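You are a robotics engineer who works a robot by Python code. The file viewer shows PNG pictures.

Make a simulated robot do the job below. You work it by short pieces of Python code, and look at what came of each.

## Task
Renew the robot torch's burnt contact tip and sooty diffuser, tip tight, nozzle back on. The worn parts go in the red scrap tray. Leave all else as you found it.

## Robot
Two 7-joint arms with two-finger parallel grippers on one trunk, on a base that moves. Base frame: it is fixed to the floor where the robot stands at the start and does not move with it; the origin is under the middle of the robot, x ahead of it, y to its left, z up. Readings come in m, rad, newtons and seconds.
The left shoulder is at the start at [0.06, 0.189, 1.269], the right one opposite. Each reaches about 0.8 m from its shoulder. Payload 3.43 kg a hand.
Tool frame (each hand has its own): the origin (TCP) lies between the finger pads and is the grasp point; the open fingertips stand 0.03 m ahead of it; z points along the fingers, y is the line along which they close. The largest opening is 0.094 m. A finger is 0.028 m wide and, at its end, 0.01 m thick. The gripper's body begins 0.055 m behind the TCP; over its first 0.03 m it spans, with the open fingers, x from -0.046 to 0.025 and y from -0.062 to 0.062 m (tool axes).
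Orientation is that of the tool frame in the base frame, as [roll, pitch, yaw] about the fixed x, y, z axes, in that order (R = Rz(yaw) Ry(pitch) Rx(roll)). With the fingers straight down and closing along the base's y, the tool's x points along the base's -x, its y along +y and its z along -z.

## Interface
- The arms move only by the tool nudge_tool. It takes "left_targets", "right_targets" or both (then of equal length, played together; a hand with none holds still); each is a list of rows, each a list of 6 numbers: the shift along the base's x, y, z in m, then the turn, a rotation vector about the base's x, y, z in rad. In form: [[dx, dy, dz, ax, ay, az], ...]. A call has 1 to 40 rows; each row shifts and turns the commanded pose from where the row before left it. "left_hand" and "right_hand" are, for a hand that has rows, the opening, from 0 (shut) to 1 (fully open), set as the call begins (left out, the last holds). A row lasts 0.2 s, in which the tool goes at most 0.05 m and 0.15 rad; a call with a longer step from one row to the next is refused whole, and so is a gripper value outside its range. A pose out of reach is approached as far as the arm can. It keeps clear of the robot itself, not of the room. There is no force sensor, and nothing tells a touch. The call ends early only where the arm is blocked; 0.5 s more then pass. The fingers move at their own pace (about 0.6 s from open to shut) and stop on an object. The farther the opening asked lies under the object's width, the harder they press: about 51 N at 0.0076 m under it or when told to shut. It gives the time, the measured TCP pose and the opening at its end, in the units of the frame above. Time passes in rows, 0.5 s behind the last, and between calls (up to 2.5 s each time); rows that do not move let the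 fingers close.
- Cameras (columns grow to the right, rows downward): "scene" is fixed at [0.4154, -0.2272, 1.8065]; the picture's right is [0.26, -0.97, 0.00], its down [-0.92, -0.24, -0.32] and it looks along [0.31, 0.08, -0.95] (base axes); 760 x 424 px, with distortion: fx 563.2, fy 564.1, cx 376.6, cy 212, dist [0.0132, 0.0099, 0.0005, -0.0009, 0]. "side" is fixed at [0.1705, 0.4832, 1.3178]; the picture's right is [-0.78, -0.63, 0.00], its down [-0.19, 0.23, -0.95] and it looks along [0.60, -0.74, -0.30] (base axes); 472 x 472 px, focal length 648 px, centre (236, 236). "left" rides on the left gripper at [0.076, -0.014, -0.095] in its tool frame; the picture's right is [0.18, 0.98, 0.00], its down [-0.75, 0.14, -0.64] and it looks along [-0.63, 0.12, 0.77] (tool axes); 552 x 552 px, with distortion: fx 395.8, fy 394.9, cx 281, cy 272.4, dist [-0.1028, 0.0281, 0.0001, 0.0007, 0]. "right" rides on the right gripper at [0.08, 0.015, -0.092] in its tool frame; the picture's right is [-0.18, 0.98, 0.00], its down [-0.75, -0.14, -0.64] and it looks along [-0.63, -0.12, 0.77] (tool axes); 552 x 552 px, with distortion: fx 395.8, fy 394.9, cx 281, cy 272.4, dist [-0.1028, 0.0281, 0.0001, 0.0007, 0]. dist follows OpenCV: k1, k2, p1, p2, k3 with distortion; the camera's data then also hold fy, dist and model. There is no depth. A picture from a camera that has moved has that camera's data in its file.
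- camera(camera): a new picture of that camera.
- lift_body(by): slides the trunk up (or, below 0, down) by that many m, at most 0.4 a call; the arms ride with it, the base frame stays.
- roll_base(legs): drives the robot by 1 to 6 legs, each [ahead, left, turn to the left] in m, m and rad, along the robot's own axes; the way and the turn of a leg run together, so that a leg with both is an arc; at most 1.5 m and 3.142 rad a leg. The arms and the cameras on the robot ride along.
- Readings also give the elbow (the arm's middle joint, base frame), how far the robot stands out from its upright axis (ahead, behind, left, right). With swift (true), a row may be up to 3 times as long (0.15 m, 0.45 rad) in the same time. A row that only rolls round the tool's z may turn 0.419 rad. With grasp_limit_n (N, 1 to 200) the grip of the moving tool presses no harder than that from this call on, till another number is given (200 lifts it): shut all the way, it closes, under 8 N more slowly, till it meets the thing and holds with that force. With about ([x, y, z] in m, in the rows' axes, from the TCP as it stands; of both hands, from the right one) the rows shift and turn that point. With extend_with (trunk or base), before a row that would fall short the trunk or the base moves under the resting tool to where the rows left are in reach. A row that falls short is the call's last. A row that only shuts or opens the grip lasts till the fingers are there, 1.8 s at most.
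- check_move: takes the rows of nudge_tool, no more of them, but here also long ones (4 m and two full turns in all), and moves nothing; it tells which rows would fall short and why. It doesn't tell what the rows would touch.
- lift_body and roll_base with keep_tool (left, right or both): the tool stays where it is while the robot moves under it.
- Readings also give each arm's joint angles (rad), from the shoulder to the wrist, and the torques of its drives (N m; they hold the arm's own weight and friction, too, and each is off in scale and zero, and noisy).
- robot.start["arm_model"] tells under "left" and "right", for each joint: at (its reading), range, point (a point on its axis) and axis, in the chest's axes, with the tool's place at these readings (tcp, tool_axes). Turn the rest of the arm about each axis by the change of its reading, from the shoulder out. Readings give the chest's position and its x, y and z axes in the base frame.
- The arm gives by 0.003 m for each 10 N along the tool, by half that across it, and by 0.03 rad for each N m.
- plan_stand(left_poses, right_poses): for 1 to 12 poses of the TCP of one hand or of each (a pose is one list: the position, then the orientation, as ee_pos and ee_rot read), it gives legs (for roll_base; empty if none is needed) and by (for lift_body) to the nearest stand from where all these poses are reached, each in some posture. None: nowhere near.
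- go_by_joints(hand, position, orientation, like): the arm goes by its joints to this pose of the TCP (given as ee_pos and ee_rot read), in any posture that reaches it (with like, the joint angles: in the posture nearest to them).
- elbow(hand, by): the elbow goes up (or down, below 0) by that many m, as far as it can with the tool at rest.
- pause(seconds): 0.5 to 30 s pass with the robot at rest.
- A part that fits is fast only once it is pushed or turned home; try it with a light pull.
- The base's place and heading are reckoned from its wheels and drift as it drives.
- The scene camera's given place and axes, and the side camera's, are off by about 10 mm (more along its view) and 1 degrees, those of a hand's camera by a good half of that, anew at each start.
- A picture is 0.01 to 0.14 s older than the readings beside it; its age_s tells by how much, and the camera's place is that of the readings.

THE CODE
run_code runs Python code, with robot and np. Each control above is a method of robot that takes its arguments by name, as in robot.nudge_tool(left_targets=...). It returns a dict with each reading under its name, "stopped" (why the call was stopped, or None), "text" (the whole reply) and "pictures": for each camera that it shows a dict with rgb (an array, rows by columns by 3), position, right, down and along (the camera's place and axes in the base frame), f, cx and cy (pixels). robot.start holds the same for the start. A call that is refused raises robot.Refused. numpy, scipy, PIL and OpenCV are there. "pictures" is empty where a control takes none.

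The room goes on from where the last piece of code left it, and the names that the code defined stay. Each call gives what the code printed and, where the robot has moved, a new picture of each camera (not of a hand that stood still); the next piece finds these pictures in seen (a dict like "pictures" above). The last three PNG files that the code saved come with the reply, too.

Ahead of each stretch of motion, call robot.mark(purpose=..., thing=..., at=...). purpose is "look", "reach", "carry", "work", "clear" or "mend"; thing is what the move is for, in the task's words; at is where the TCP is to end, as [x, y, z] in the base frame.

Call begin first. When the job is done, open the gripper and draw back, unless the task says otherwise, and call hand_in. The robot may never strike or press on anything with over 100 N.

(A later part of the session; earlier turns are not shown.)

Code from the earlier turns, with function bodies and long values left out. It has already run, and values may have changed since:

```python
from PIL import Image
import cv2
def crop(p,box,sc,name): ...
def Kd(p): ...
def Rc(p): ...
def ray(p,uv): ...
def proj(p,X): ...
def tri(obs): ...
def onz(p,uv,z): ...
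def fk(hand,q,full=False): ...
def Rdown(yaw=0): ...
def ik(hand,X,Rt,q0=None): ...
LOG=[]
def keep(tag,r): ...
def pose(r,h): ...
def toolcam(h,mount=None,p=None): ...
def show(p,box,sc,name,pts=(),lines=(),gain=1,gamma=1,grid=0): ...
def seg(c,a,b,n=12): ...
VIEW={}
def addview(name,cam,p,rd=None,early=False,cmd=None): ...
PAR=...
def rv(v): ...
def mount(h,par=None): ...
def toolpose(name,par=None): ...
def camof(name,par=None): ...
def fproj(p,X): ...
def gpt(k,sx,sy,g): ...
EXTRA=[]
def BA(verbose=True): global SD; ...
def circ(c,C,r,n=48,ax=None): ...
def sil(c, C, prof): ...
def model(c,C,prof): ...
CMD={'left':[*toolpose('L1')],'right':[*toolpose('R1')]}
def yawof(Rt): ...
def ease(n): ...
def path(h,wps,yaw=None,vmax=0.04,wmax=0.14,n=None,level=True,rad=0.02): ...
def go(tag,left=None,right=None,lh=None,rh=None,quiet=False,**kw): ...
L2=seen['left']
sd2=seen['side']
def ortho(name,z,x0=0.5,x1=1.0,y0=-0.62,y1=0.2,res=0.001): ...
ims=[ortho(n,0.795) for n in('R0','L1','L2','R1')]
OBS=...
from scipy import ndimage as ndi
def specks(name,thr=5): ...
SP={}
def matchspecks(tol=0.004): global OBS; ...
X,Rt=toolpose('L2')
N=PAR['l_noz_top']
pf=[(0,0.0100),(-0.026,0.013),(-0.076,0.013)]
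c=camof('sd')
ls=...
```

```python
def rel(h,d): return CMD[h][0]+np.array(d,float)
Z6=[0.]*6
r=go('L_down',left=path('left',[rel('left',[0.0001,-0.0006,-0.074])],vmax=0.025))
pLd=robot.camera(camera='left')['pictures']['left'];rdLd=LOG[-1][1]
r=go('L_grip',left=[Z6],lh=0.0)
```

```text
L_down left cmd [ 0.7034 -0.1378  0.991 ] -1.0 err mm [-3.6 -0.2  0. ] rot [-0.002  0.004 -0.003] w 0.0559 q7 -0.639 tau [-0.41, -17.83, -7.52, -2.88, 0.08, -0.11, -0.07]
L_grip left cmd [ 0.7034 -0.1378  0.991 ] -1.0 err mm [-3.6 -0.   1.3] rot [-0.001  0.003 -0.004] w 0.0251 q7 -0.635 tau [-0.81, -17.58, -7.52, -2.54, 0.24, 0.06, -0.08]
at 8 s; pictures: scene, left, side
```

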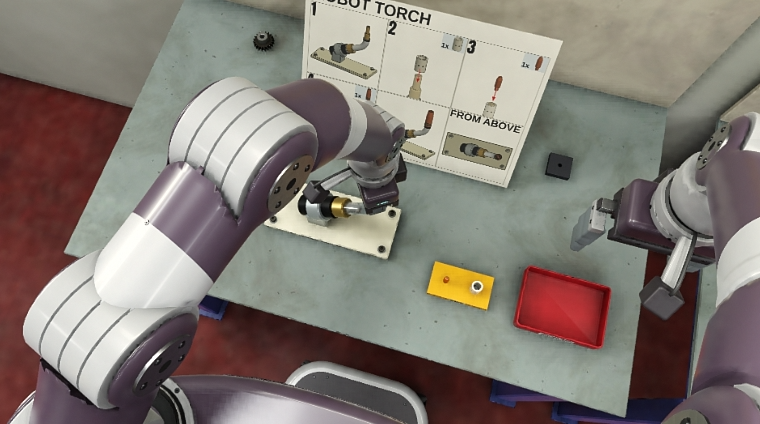

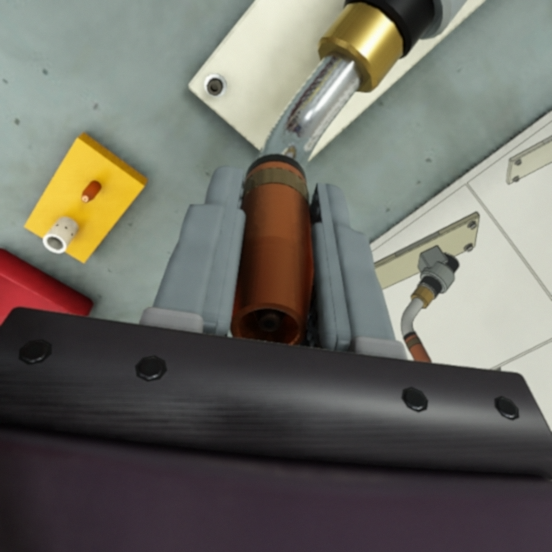

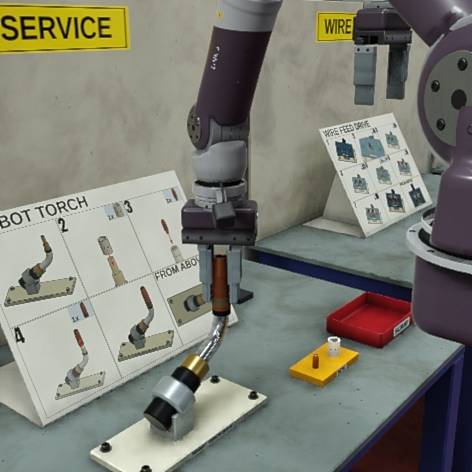

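```python
L3=seen['left'];sd3=seen['side'];rd3=LOG[-1][1];addview('L3','left',L3,rd3);addview('Ld','left',pLd,rdLd)
LSEAT=CMD['left'][0].copy()
def wrench(h,ra,rb):
    q=rb[h+'_joint angles'];X,Rt,p,a=fk(h,q,True)
    J=np.r_[np.cross(a,X-p).T,a.T];dt=np.array(rb[h+'_joint torques'])-np.array(ra[h+'_joint torques'])
    w=1/np.array([.4,.5,.4,.3,.08,.08,.05]);A=np.r_[J.T*w[:,None],np.diag([0.02,0.02,0,2,2,0])]
    return np.linalg.lstsq(A,np.r_[dt*w,np.zeros(6)],rcond=None)[0].round(2)  # what the hand exerts
robot.mark(purpose='work',thing='nozzle',at=[0.701,-0.137,1.09])
r=go('L_pull',left=[[0,0,0.002,0,0,0]]*3)
print(wrench('left',rd3,r))
```

```text
L_pull left cmd [ 0.7034 -0.1378  0.997 ] -1.0 err mm [-3.5  0.1 -4.2] rot [-0.002  0.004 -0.002] w 0.0251 q7 -0.637 tau [-0.62, -23.96, -10.87, -3.87, -0.09, 0.37, -0.01]
[-2.93  1.96 15.21  0.42 -0.57  0.06]
at 9 s; pictures: scene, side
```

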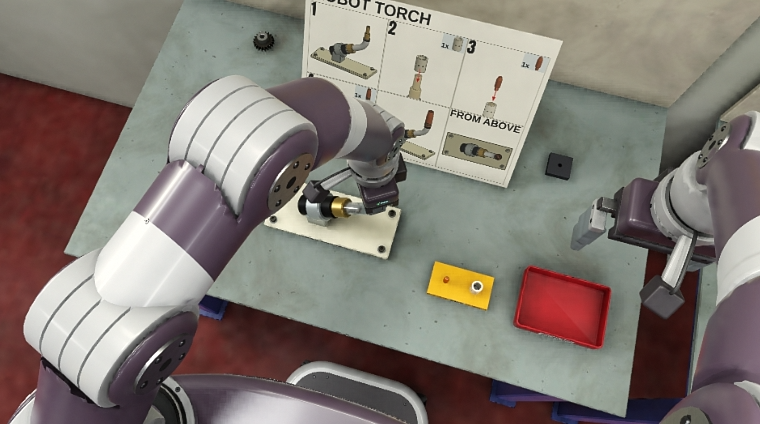

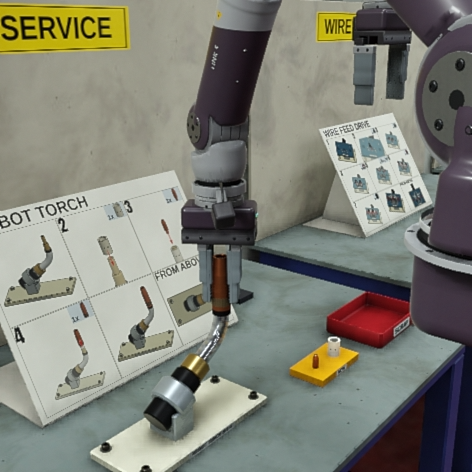

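```python
r=go('L_tw',left=[[0,0,0,0,0,0.1]]*3)
print(wrench('left',rd3,r))
p=robot.camera(camera='left')['pictures']['left'];s=robot.camera(camera='side')['pictures']['side']
def side_by(ims,name):
    W=sum(i.width for i in ims);H=max(i.height for i in ims);o=Image.new('RGB',(W,H));x=0
    for i in ims:o.paste(i,(x,0));x+=i.width
    o.save(name)
side_by([show(q,(230,135,330,235),6,None) for q in(L3,p)],'a.png')
side_by([show(q,(190,240,255,330),8,None) for q in(sd3,s)],'b.png')
```

```text
L_tw left cmd [ 0.7034 -0.1378  0.997 ] -0.7 err mm [-1.9  0.3 -0.6] rot [-0.005  0.001  0.   ] w 0.0251 q7 -0.346 tau [-0.46, -21.19, -9.52, -3.79, 0.04, -0.28, 0.03]
[-0.21  1.02  6.82  0.22 -0.54  0.1 ]
at 10 s; pictures: scene, left, side, a.png, b.png
```

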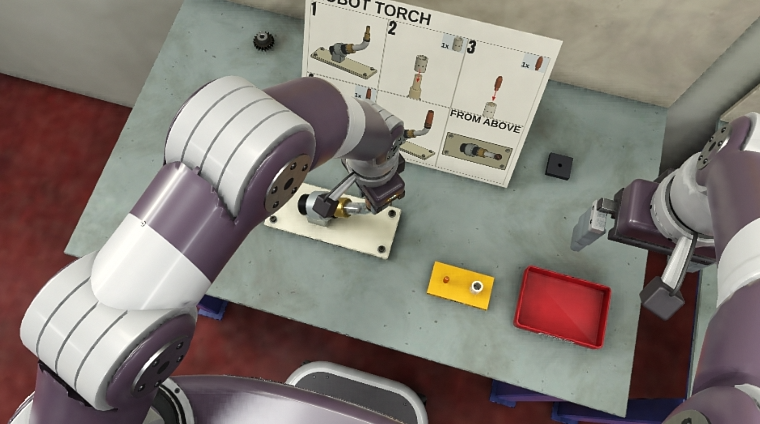

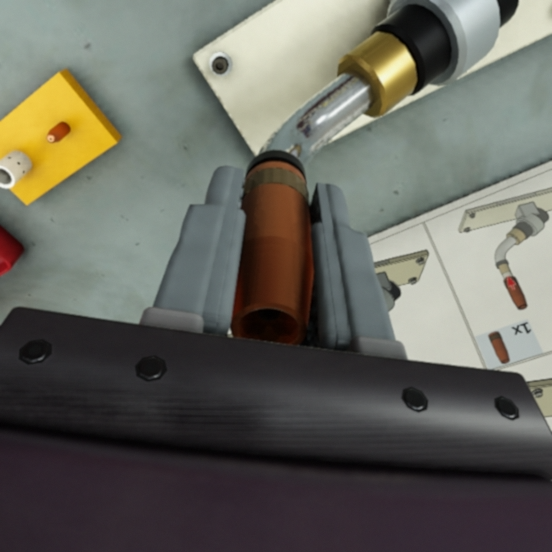

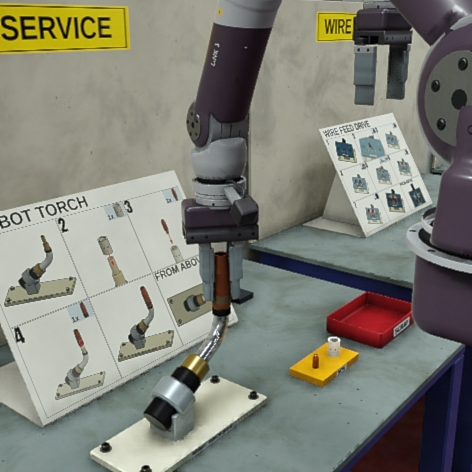

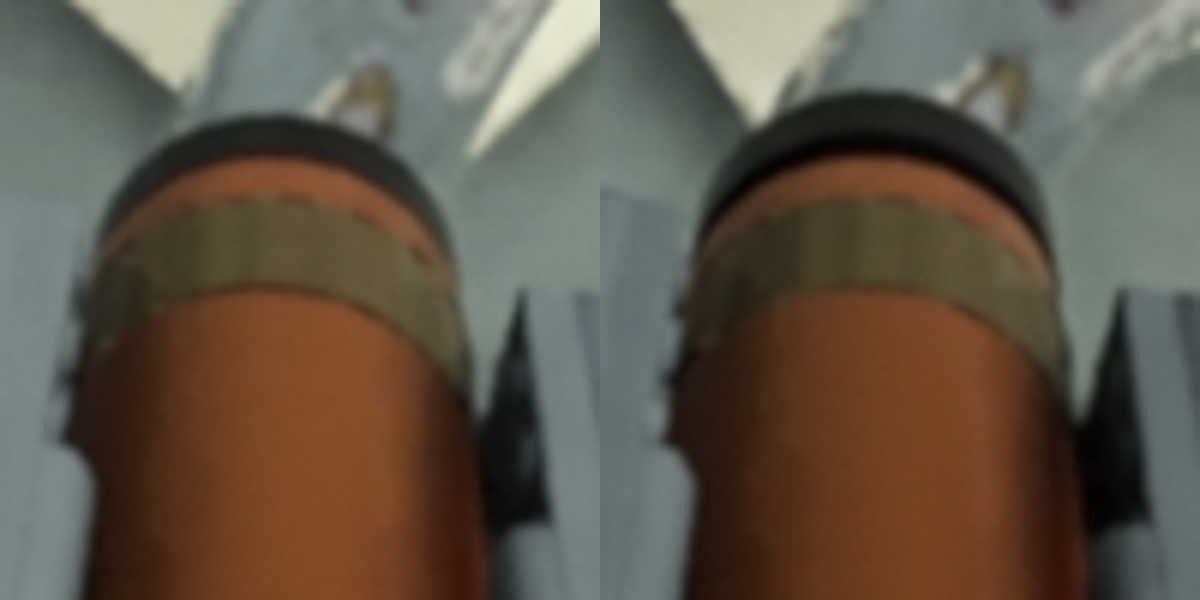

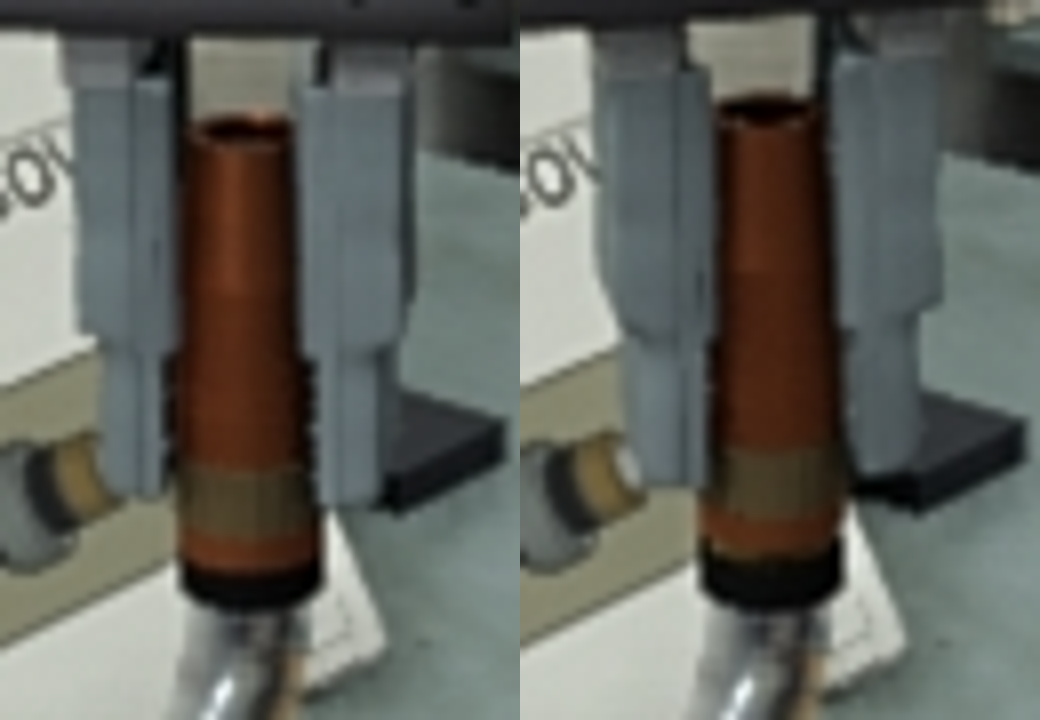

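```python
r=go('L_tw2',left=[[0,0,0.003,0,0,0.08]]*5)
print(wrench('left',rd3,r))
```

```text
L_tw2 left cmd [ 0.7034 -0.1378  1.012 ] -0.3 err mm [-2.6  1.1 -1.3] rot [ 0.002 -0.004 -0.003] w 0.0251 q7 0.07 tau [-0.78, -17.51, -8.35, -3.04, -0.06, -0.07, -0.04]
[ 1.79 -0.28  0.13  0.57  0.02  0.03]
at 11 s; pictures: scene, left, side
```

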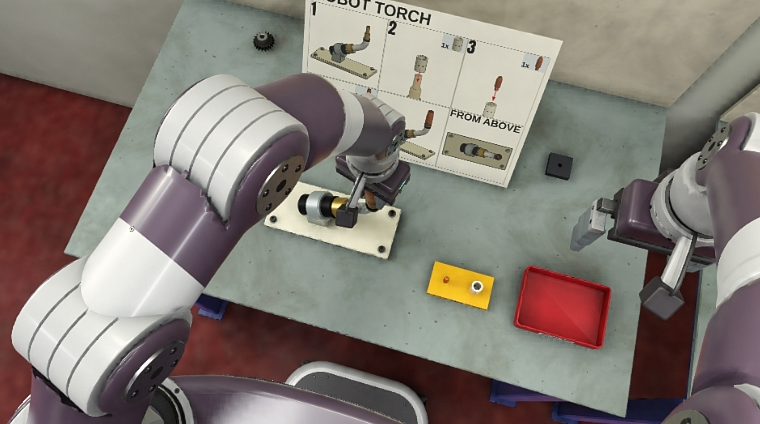

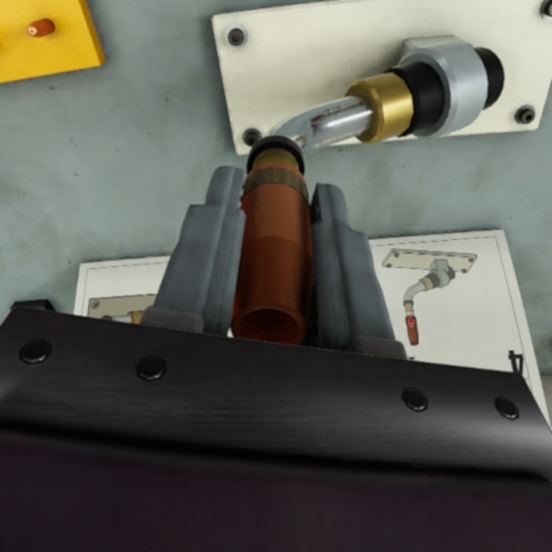

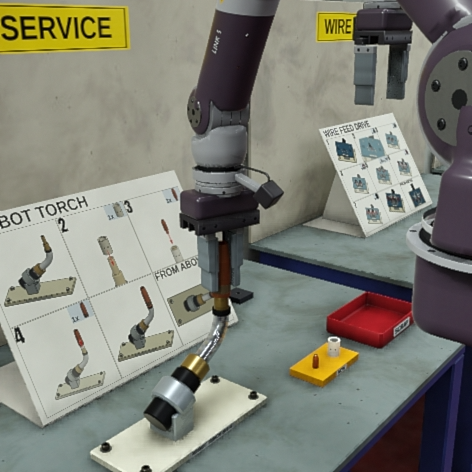

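```python
addview('L4','left',seen['left'],LOG[-1][1])
robot.mark(purpose='carry',thing='nozzle',at=[0.703,-0.138,1.085])
r=go('L_lift',left=path('left',[rel('left',[0,0,0.073])],vmax=0.02))
L5=robot.camera(camera='left')['pictures']['left'];addview('L5','left',L5,LOG[-1][1]);sd5=robot.camera(camera='side')['pictures']['side']
LABOVE=CMD['left'][0].copy()
side_by([show(L5,(235,70,325,200),7,None,gamma=0.7,grid=10),show(sd5,(195,225,250,330),8,None,gamma=0.7,grid=10)],'a.png')
```

```text
L_lift left cmd [ 0.7034 -0.1378  1.085 ] -0.3 err mm [-3.2 -0.1  0.7] rot [ 0.002 -0.004 -0.005] w 0.0251 q7 0.07 tau [-0.72, -15.97, -8.24, -3.92, 0.02, 0.09, -0.08]
at 13 s; pictures: scene, left, side, a.png
```

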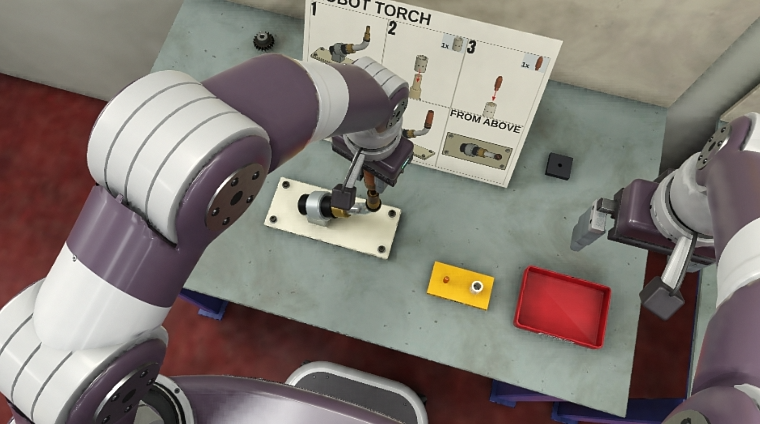

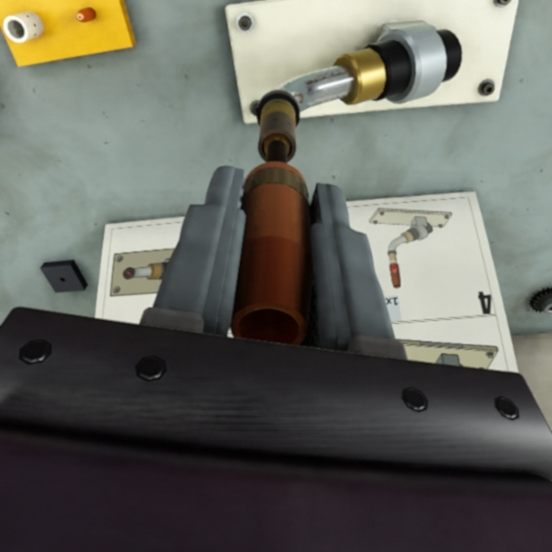

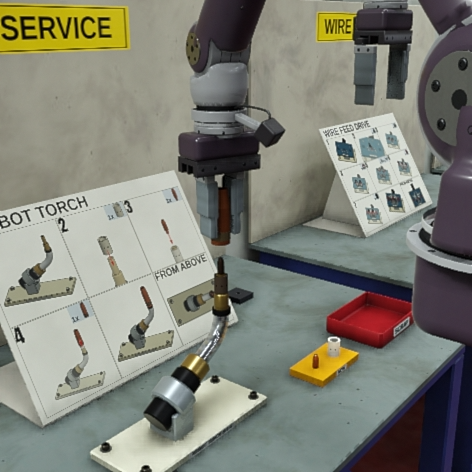

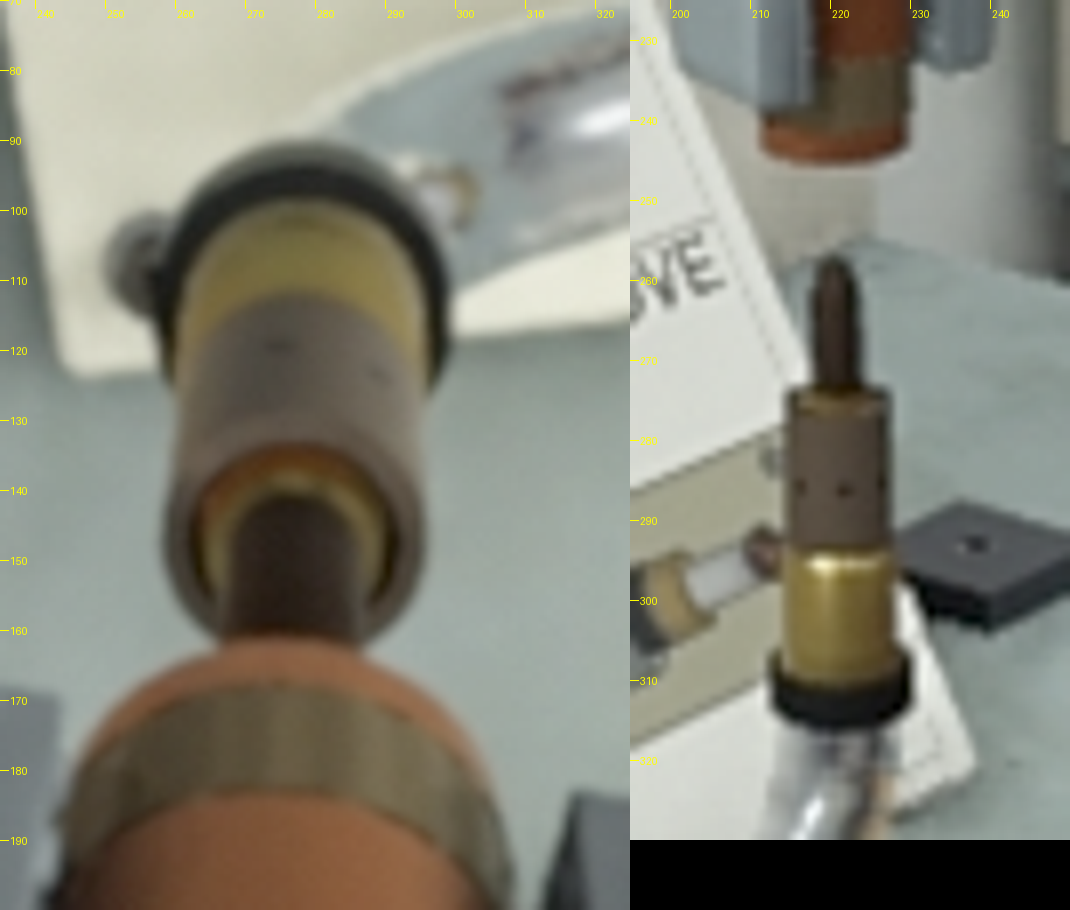

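```python
lrows=path('left',[[0.67,0.12,1.10]],n=11,level=False)
rrows=path('right',[[0.7025,-0.1372,1.075]],yaw=-1.1,n=13)
print(robot.check_move(left_targets=lrows+[Z6]*2,right_targets=rrows)['text'])
robot.mark(purpose='reach',thing='burnt contact tip',at=[0.701,-0.137,1.033])
r=go('R_pre',left=lrows,right=rrows,rh=0.36)
```

```text
every row is in reach
R_pre left cmd [0.67 0.12 1.1 ] -0.3 err mm [-2.6  1.5  0.3] rot [-0.    -0.003 -0.005] w 0.025 q7 -0.583 tau [-0.43, -14.59, -7.9, -3.36, 0.11, -0.09, -0.05]
R_pre right cmd [ 0.7025 -0.1372  1.075 ] -1.1 err mm [-2.7  2.3  0.9] rot [-0.003 -0.001  0.002] w 0.0339 q7 1.623 tau [-0.25, -14.4, -8.67, -4.23, -0.03, 0.07, -0.03]
at 16 s; pictures: scene, right, left, side
```

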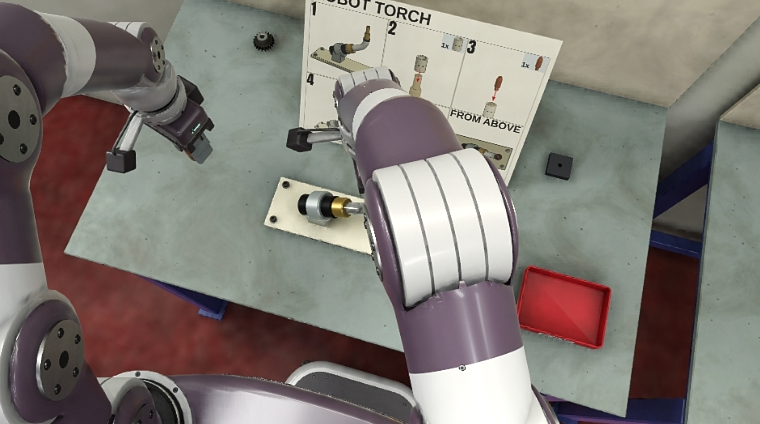

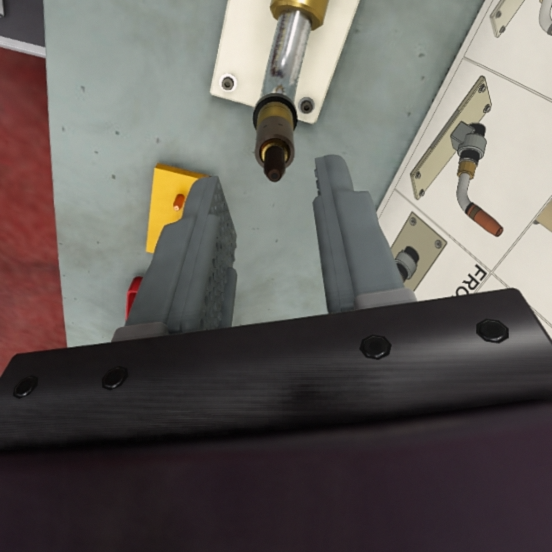

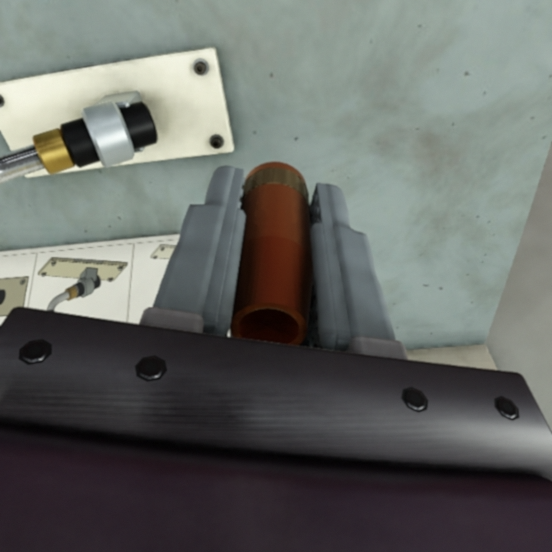

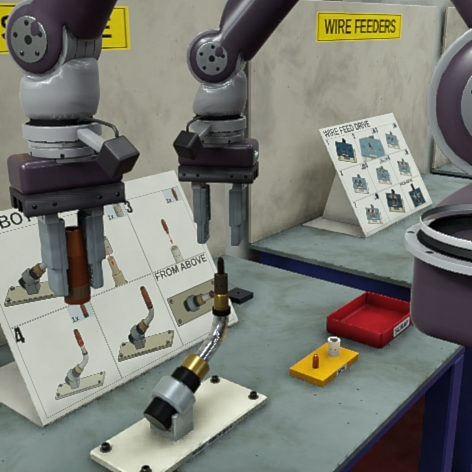

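```python
R2=seen['right'];addview('R2','right',R2,LOG[-1][1]);sdR2=seen['side'];addview('L6','left',seen['left'],LOG[-1][1])
def avgpic(cam,n=6):
    ps=[robot.camera(camera=cam)['pictures'][cam] for i in range(n)]
    q=dict(ps[0]);q['rgb']=np.mean([p['rgb'] for p in ps],0).round().astype(np.uint8);return q
sdR2=avgpic('side');R2['rgb']=avgpic('right',4)['rgb']
print(matchspecks(0.004));res=BA(False);print(matchspecks(0.002));res=BA(False)
N=PAR['l_noz_top'];print(N,PAR['ztab'],{k:round(float(np.sqrt(np.mean(v**2))),2) for k,v in res.items() if k[0]!='p'})
tp=[(-0.003,0.0025),(-0.009,0.004),(-0.026,0.004),(-0.0261,0.009),(-0.052,0.009),(-0.075,0.010)]
c=camof('sd');c['rgb']=sdR2['rgb']
side_by([show(R2,(240,80,320,195),9,None,gamma=0.6,grid=10),show(R2,(240,80,320,195),9,None,gamma=0.6,lines=model(camof('R2'),N,tp))],'a.png')
side_by([show(c,(185,215,255,325),9,None,gamma=0.7,grid=10),show(c,(185,215,255,325),9,None,gamma=0.7,lines=model(c,N,tp))],'b.png')
show(R2,(160,140,390,340),5,'c.png',gamma=0.7,grid=10)
```

```text
53
52
[ 0.7013 -0.1371  1.0216] [0.7985] {'sc': 0.58, 'sd': 0.3, 'R0': 0.28, 'L0': 0.4, 'L1': 0.37, 'R1': 0.6, 'L2': 0.17, 'R2': 0.59, 'L3': 0.2, 'Ld': 0.39, 'L6': 0.32, 'L4': 0.83, 'L5': 0.33, 'gleft': 0.53, 'gright': 0.52}
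at 16 s; pictures: a.png, b.png, c.png
```

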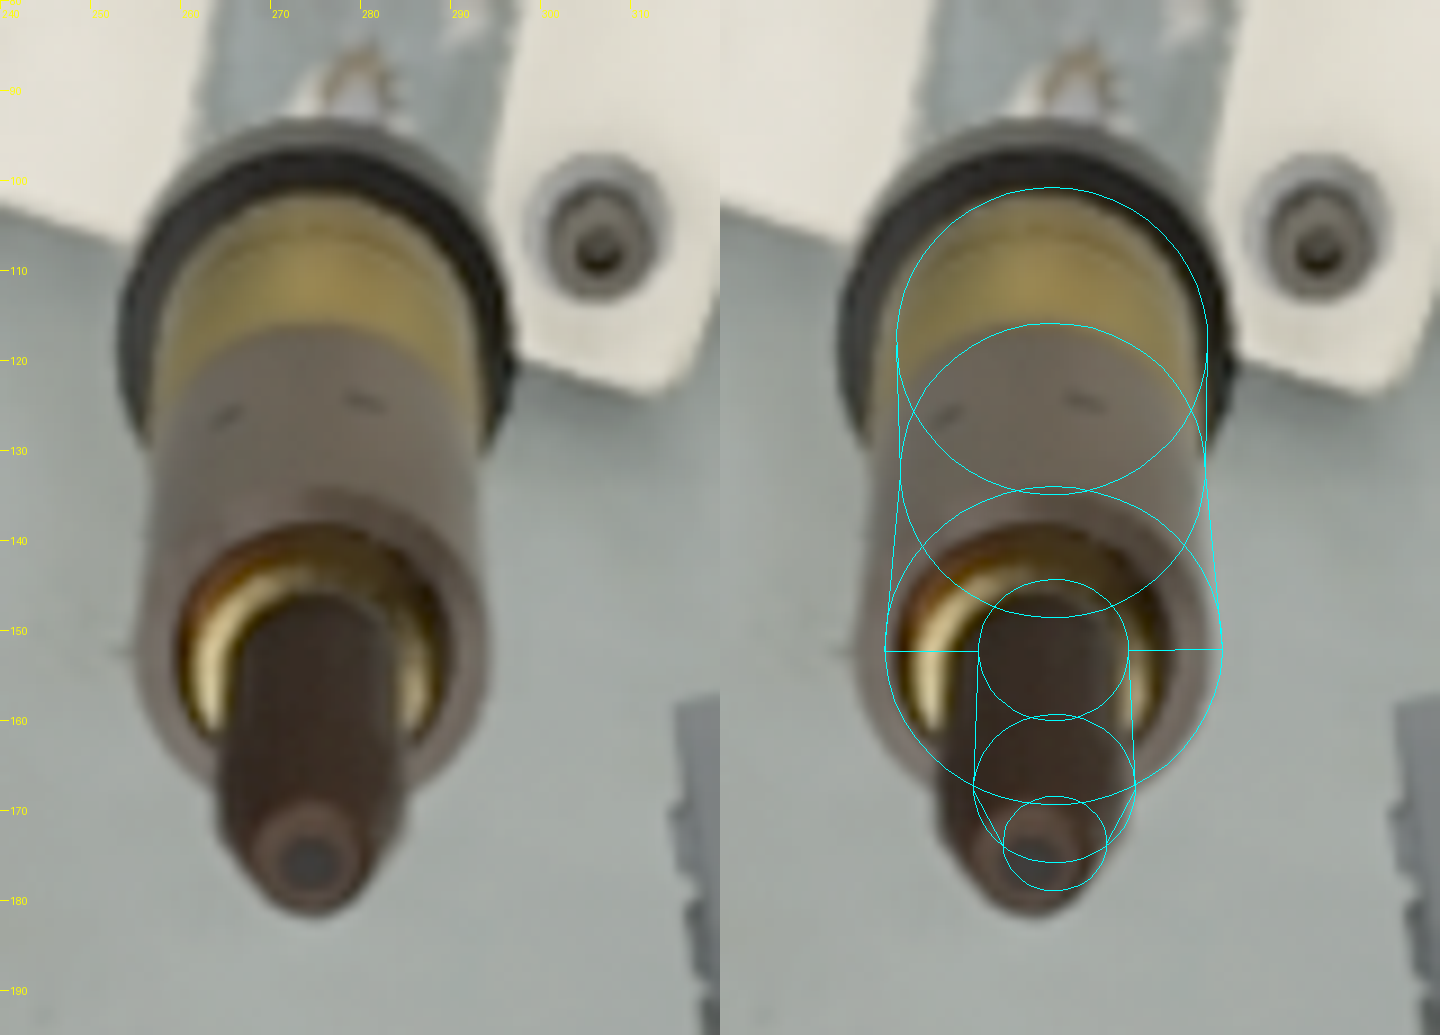

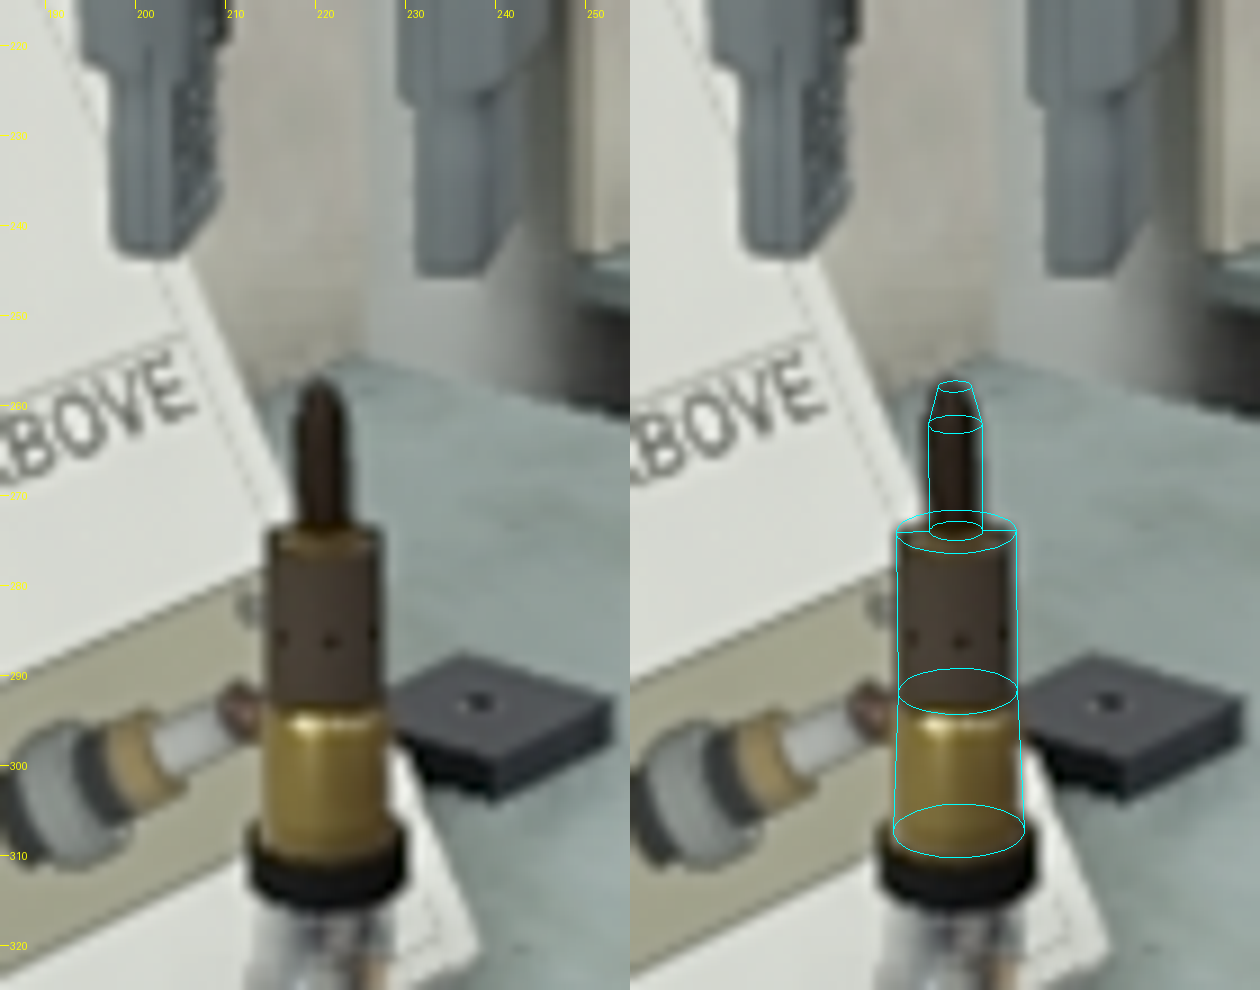

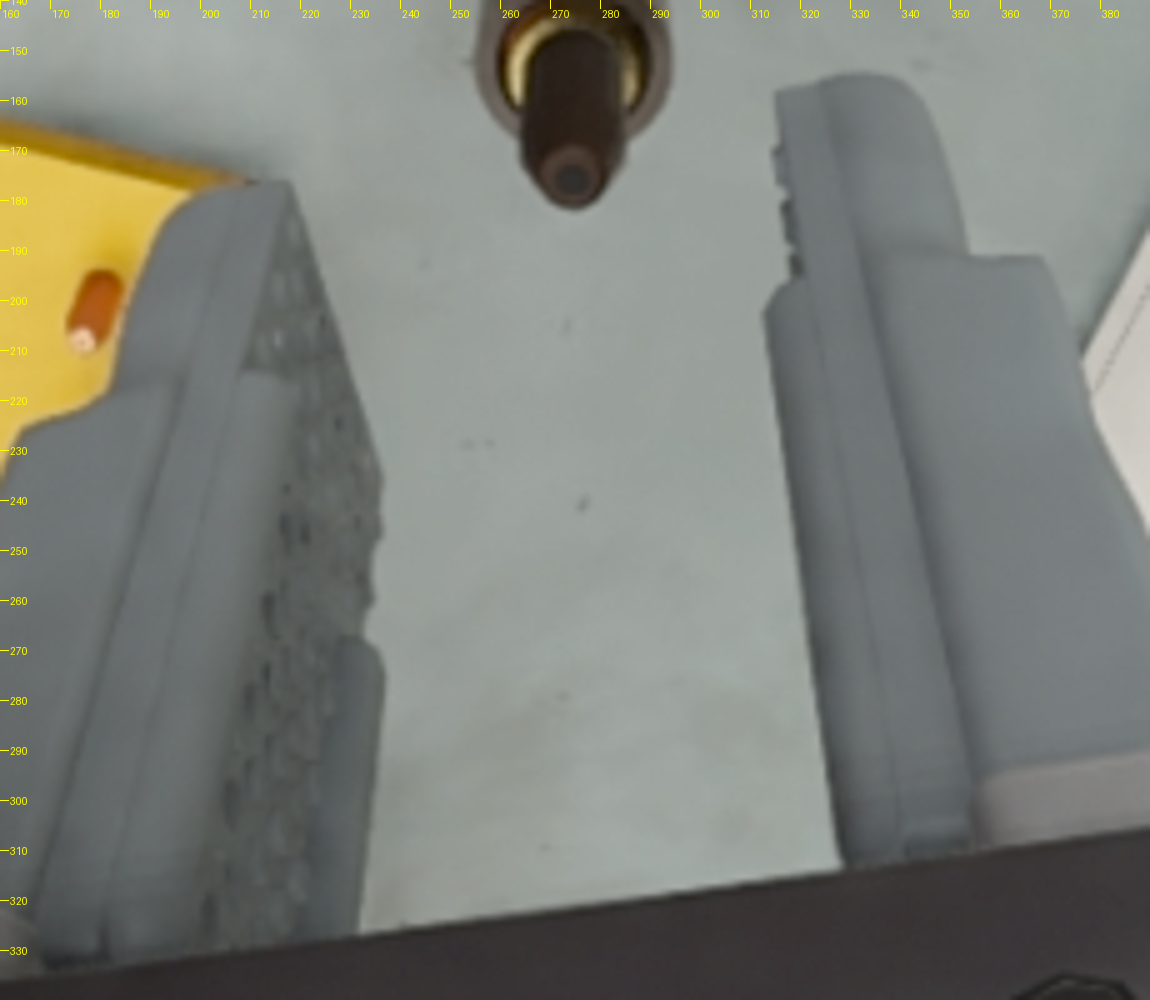

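```python
OBS+=[('R2','otip',(274.3,175.6),.3),('L2','otip',(273.5,189.3),.3),('L1','otip',(210,182.9),.4),('sd','otip',(220.4,257.7),.5),('R2','tip_top',(176.6,207.8),.4),('R2','b_fr',(306.5,107),1)]
def sidefing(view,items):
    def f(par):
        X,Rt=toolpose(view,par);c=camof('sd',par)
        return ((fproj(c,np.array([X+Rt@np.array(p) for p,uv in items]))-np.array([uv for p,uv in items]))/0.5).ravel()
    EXTRA.append(('sf'+view,f,['v_'+view,'m_side']))
sidefing('R2',[((0.0137,0.017,0.03),(204.3,243.5)),((0.0137,-0.017,0.03),(231.2,245.5))])
sidefing('L2',[((0.0137,0.028,0.03),(175+160/7,170+562/7)),((0.0137,-0.028,0.03),(175+459/7,170+571/7))])
def handfing(h,w,items,nm):
    EXTRA.append((nm,lambda par:((fproj(toolcam(h,mount(h,par)),np.array([[sx*par['grip'][6],sy*(w/2+par['grip'][7]-0.047),par['grip'][8]] for sx,sy,uv in items]))-np.array([i[2] for i in items]))/0.6).ravel(),['m_'+h,'grip']))
handfing('right',0.0339,[(1,-1,(217.8,176.2)),(1,1,(315,158.3))],'hf1')
res=BA(False);print({k:round(float(np.sqrt(np.mean(v**2))),2) for k,v in res.items() if k[0]!='p'})
for k in('m_left','m_right','l_otip','l_noz_top','l_tip_top','l_dif_top','ztab','grip','v_R2'):print(k,PAR[k],SD[k])
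X,Rt=toolpose('R2');print(X,PAR['l_otip']-X,Rt.T@(PAR['l_otip']-X),Rt[:,2])
```

```text
{'sc': 0.58, 'sd': 0.35, 'R0': 0.29, 'L0': 0.43, 'L1': 0.38, 'R1': 0.61, 'L2': 0.17, 'R2': 0.52, 'L3': 0.2, 'Ld': 0.39, 'L6': 0.32, 'L4': 0.84, 'L5': 0.34, 'gleft': 0.53, 'gright': 0.54, 'sfR2': 1.17, 'sfL2': 0.46, 'hf1': 0.67}
m_left [ 0.0016  0.0038 -0.0051  0.0083 -0.005  -0.0063] [0.0004 0.0002 0.0007 0.0009 0.0014 0.0013]
m_right [-0.0067 -0.0012 -0.0115 -0.0081 -0.0026  0.0008] [0.0004 0.0002 0.0007 0.001  0.0015 0.0013]
l_otip [ 0.7002 -0.1367  1.0218] [0.0004 0.0004 0.0008]
l_noz_top [ 0.7002 -0.1367  1.0239] [0.0005 0.0005 0.0011]
l_tip_top [ 0.6399 -0.2881  0.833 ] [0.0005 0.0008 0.0014]
l_dif_top [ 0.6394 -0.3428  0.8363] [0.0007 0.001  0.0015]
ztab [0.7997] [0.0009]
grip [ 0.0252  0.0212  0.0386 -0.0644  0.0459 -0.0562  0.0138  0.0477  0.0301] [0.0004 0.0002 0.0004 0.0007 0.0004 0.0006 0.0001 0.0002 0.0006]
v_R2 [ 0.0008  0.0001 -0.0004 -0.0011  0.0009 -0.0006] [0.0004 0.0003 0.0003 0.0014 0.0014 0.0013]
[ 0.6996 -0.1353  1.0754] [ 0.0006 -0.0014 -0.0536] [-0.0012 -0.      0.0536] [ 0.0012 -0.0046 -1.    ]
at 16 s; pictures: none, as the robot has not moved
```

```python
rows=path('right',[rel('right',[0.0006,-0.0014,-0.0424])],yaw=-2.35,level=False)
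print(len(rows),robot.check_move(right_targets=rows)['text'])
r=go('R_down',right=rows,rh=0.25)
R3=avgpic('right',4);addview('R3','right',R3,LOG[-1][1]);sdR3=avgpic('side')
T=PAR['l_otip'];tp=[(0,0.003),(-0.005,0.0045),(-0.0235,0.0045),(-0.0236,0.0093),(-0.051,0.0093)]
side_by([show(R3,(215,110,335,250),7,None,gamma=0.6,grid=10),show(R3,(215,110,335,250),7,None,gamma=0.6,lines=model(camof('R3'),T,tp))],'a.png')
show(sdR3,(185,215,255,325),9,'b.png',gamma=0.7,grid=10)
```

```text
12 every row is in reach
R_down right cmd [ 0.7031 -0.1386  1.0326] -2.35 err mm [-0.6  2.2  0.5] rot [-0.001  0.006  0.001] w 0.0241 q7 2.859 tau [-0.2, -15.43, -8.58, -3.88, -0.02, -0.04, -0.01]
at 19 s; pictures: scene, right, side, a.png, b.png
```

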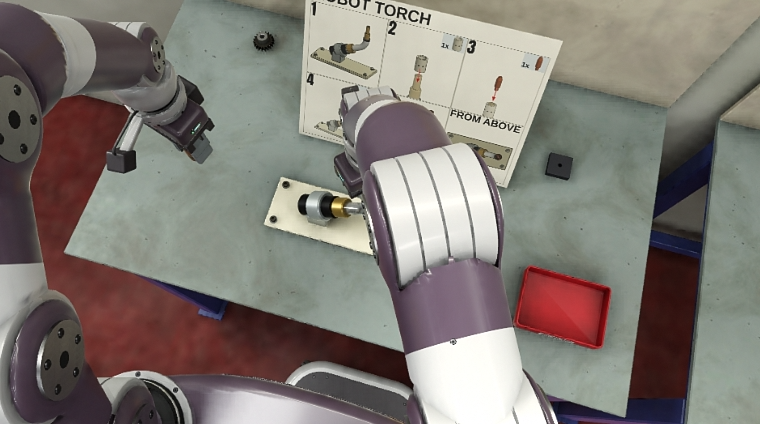

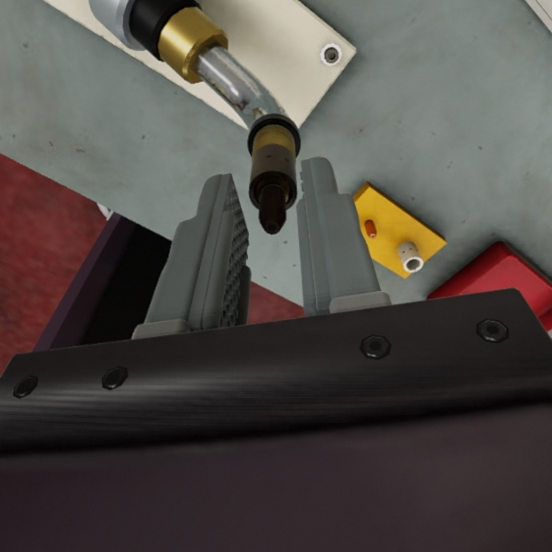

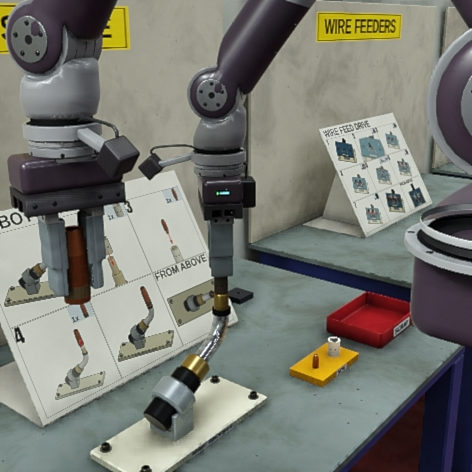

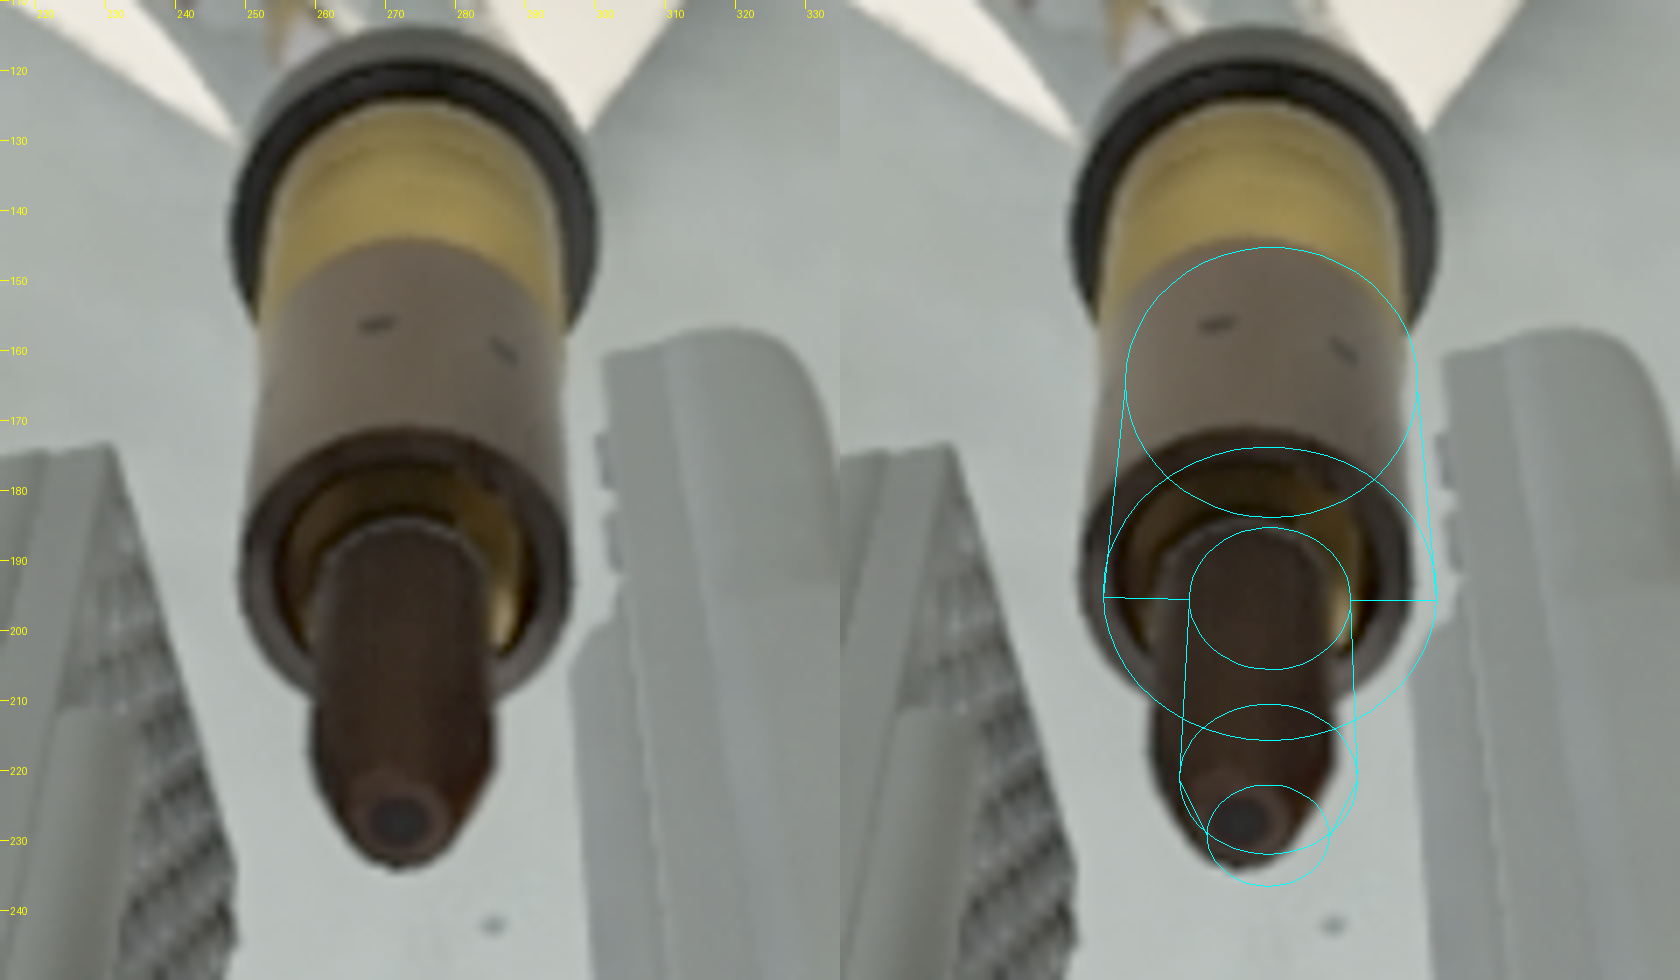

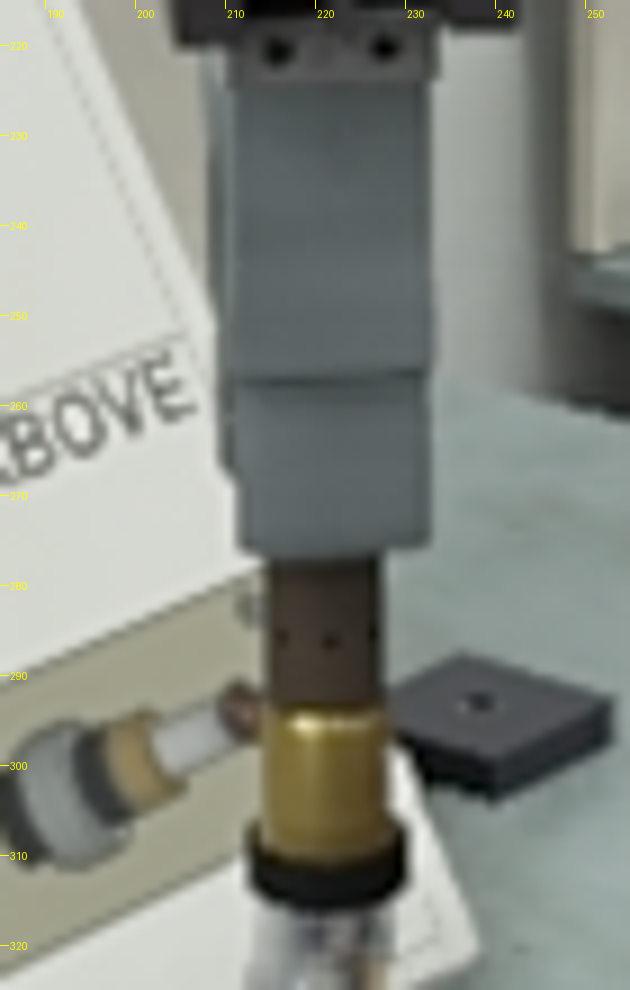

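```python
OBS+=[('R3','otip',(272.3,227.1),.3),('R3','tip_top',(371.5,235),1.5),('R3','dif_top',(413,265),1),('R3','b_fr',(330.5,55),1.2)]
handfing('right',0.0241,[(1,-1,(231,173.3)),(1,1,(301,160.8))],'hf2')
def refit(show_=('m_right','l_otip')):
    BA(False);matchspecks(0.003);BA(False);matchspecks(0.0015);res=BA(False)
    print({k:round(float(np.sqrt(np.mean(v**2))),2) for k,v in res.items() if k[0]!='p'})
    for k in show_:print(k,PAR[k],SD[k])
refit(('m_right','l_otip','v_R2','v_R3','l_tip_top','l_dif_top'))
for v in('R2','R3'):
    X,Rt=toolpose(v);print(X,PAR['l_otip']-X,Rt.T@(PAR['l_otip']-X),Rt[:,2])
```

```text
{'sc': 0.38, 'sd': 0.34, 'R0': 0.32, 'L0': 0.47, 'L1': 0.36, 'R1': 0.6, 'L2': 0.18, 'R2': 0.52, 'R3': 0.46, 'L3': 0.21, 'Ld': 0.39, 'L6': 0.29, 'L4': 0.96, 'L5': 0.43, 'gleft': 0.55, 'gright': 0.56, 'sfR2': 1.17, 'sfL2': 0.46, 'hf1': 0.55, 'hf2': 0.32}
m_right [-0.0067 -0.0012 -0.0115 -0.0084 -0.0031  0.0002] [0.0003 0.0002 0.0006 0.0009 0.0012 0.0012]
l_otip [ 0.7003 -0.1364  1.0217] [0.0003 0.0003 0.0006]
v_R2 [ 0.0008  0.0004 -0.0005 -0.001   0.0012 -0.0011] [0.0003 0.0003 0.0003 0.0012 0.0012 0.0011]
v_R3 [-0.     -0.0013 -0.0001 -0.0002 -0.0003  0.0014] [0.0004 0.0003 0.0003 0.0012 0.0015 0.0012]
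l_tip_top [ 0.64   -0.2878  0.8331] [0.0005 0.0008 0.0013]
l_dif_top [ 0.6394 -0.3424  0.8368] [0.0006 0.0009 0.0013]
[ 0.6996 -0.135   1.0754] [ 0.0007 -0.0014 -0.0536] [-0.0013  0.0001  0.0536] [ 0.0009 -0.0045 -1.    ]
[ 0.7004 -0.1367  1.0332] [-0.0001  0.0003 -0.0115] [ 0.0002 -0.0002  0.0115] [-0.0066 -0.0005 -1.    ]
at 19 s; pictures: none, as the robot has not moved
```

```python
rd0=LOG[-1][1]
r=go('R_grip',right=[Z6],rh=0.0);rdg=LOG[-1][1]
R4=avgpic('right',4);addview('R4','right',R4,rdg);RTIP=CMD['right'][0].copy()
robot.mark(purpose='work',thing='burnt contact tip',at=[0.7003,-0.1365,1.034])
r=go('R_un0',right=[[0,0,0,0,0,0.1]]*2);print(wrench('right',rdg,r))
R5=avgpic('right',4)
side_by([show(q,(225,110,325,250),7,None,gamma=0.6,grid=10) for q in(R4,R5)],'a.png')
```

```text
R_grip right cmd [ 0.7031 -0.1386  1.0326] -2.35 err mm [-1.1  2.   0.7] rot [-0.005  0.006  0.002] w 0.0083 q7 2.862 tau [-0.1, -15.45, -8.27, -3.48, -0.03, 0.08, -0.04]
R_un0 right cmd [ 0.7031 -0.1386  1.0326] -2.15 err mm [-1.1  2.1  0.8] rot [-0.005  0.003  0.002] w 0.0083 q7 2.67 tau [-1.24, -15.76, -8.83, -4.33, 0.2, -0.43, -0.09]
[ 0.87  3.24 -0.7  -0.01 -0.04  0.05]
at 20 s; pictures: scene, right, side, a.png
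```

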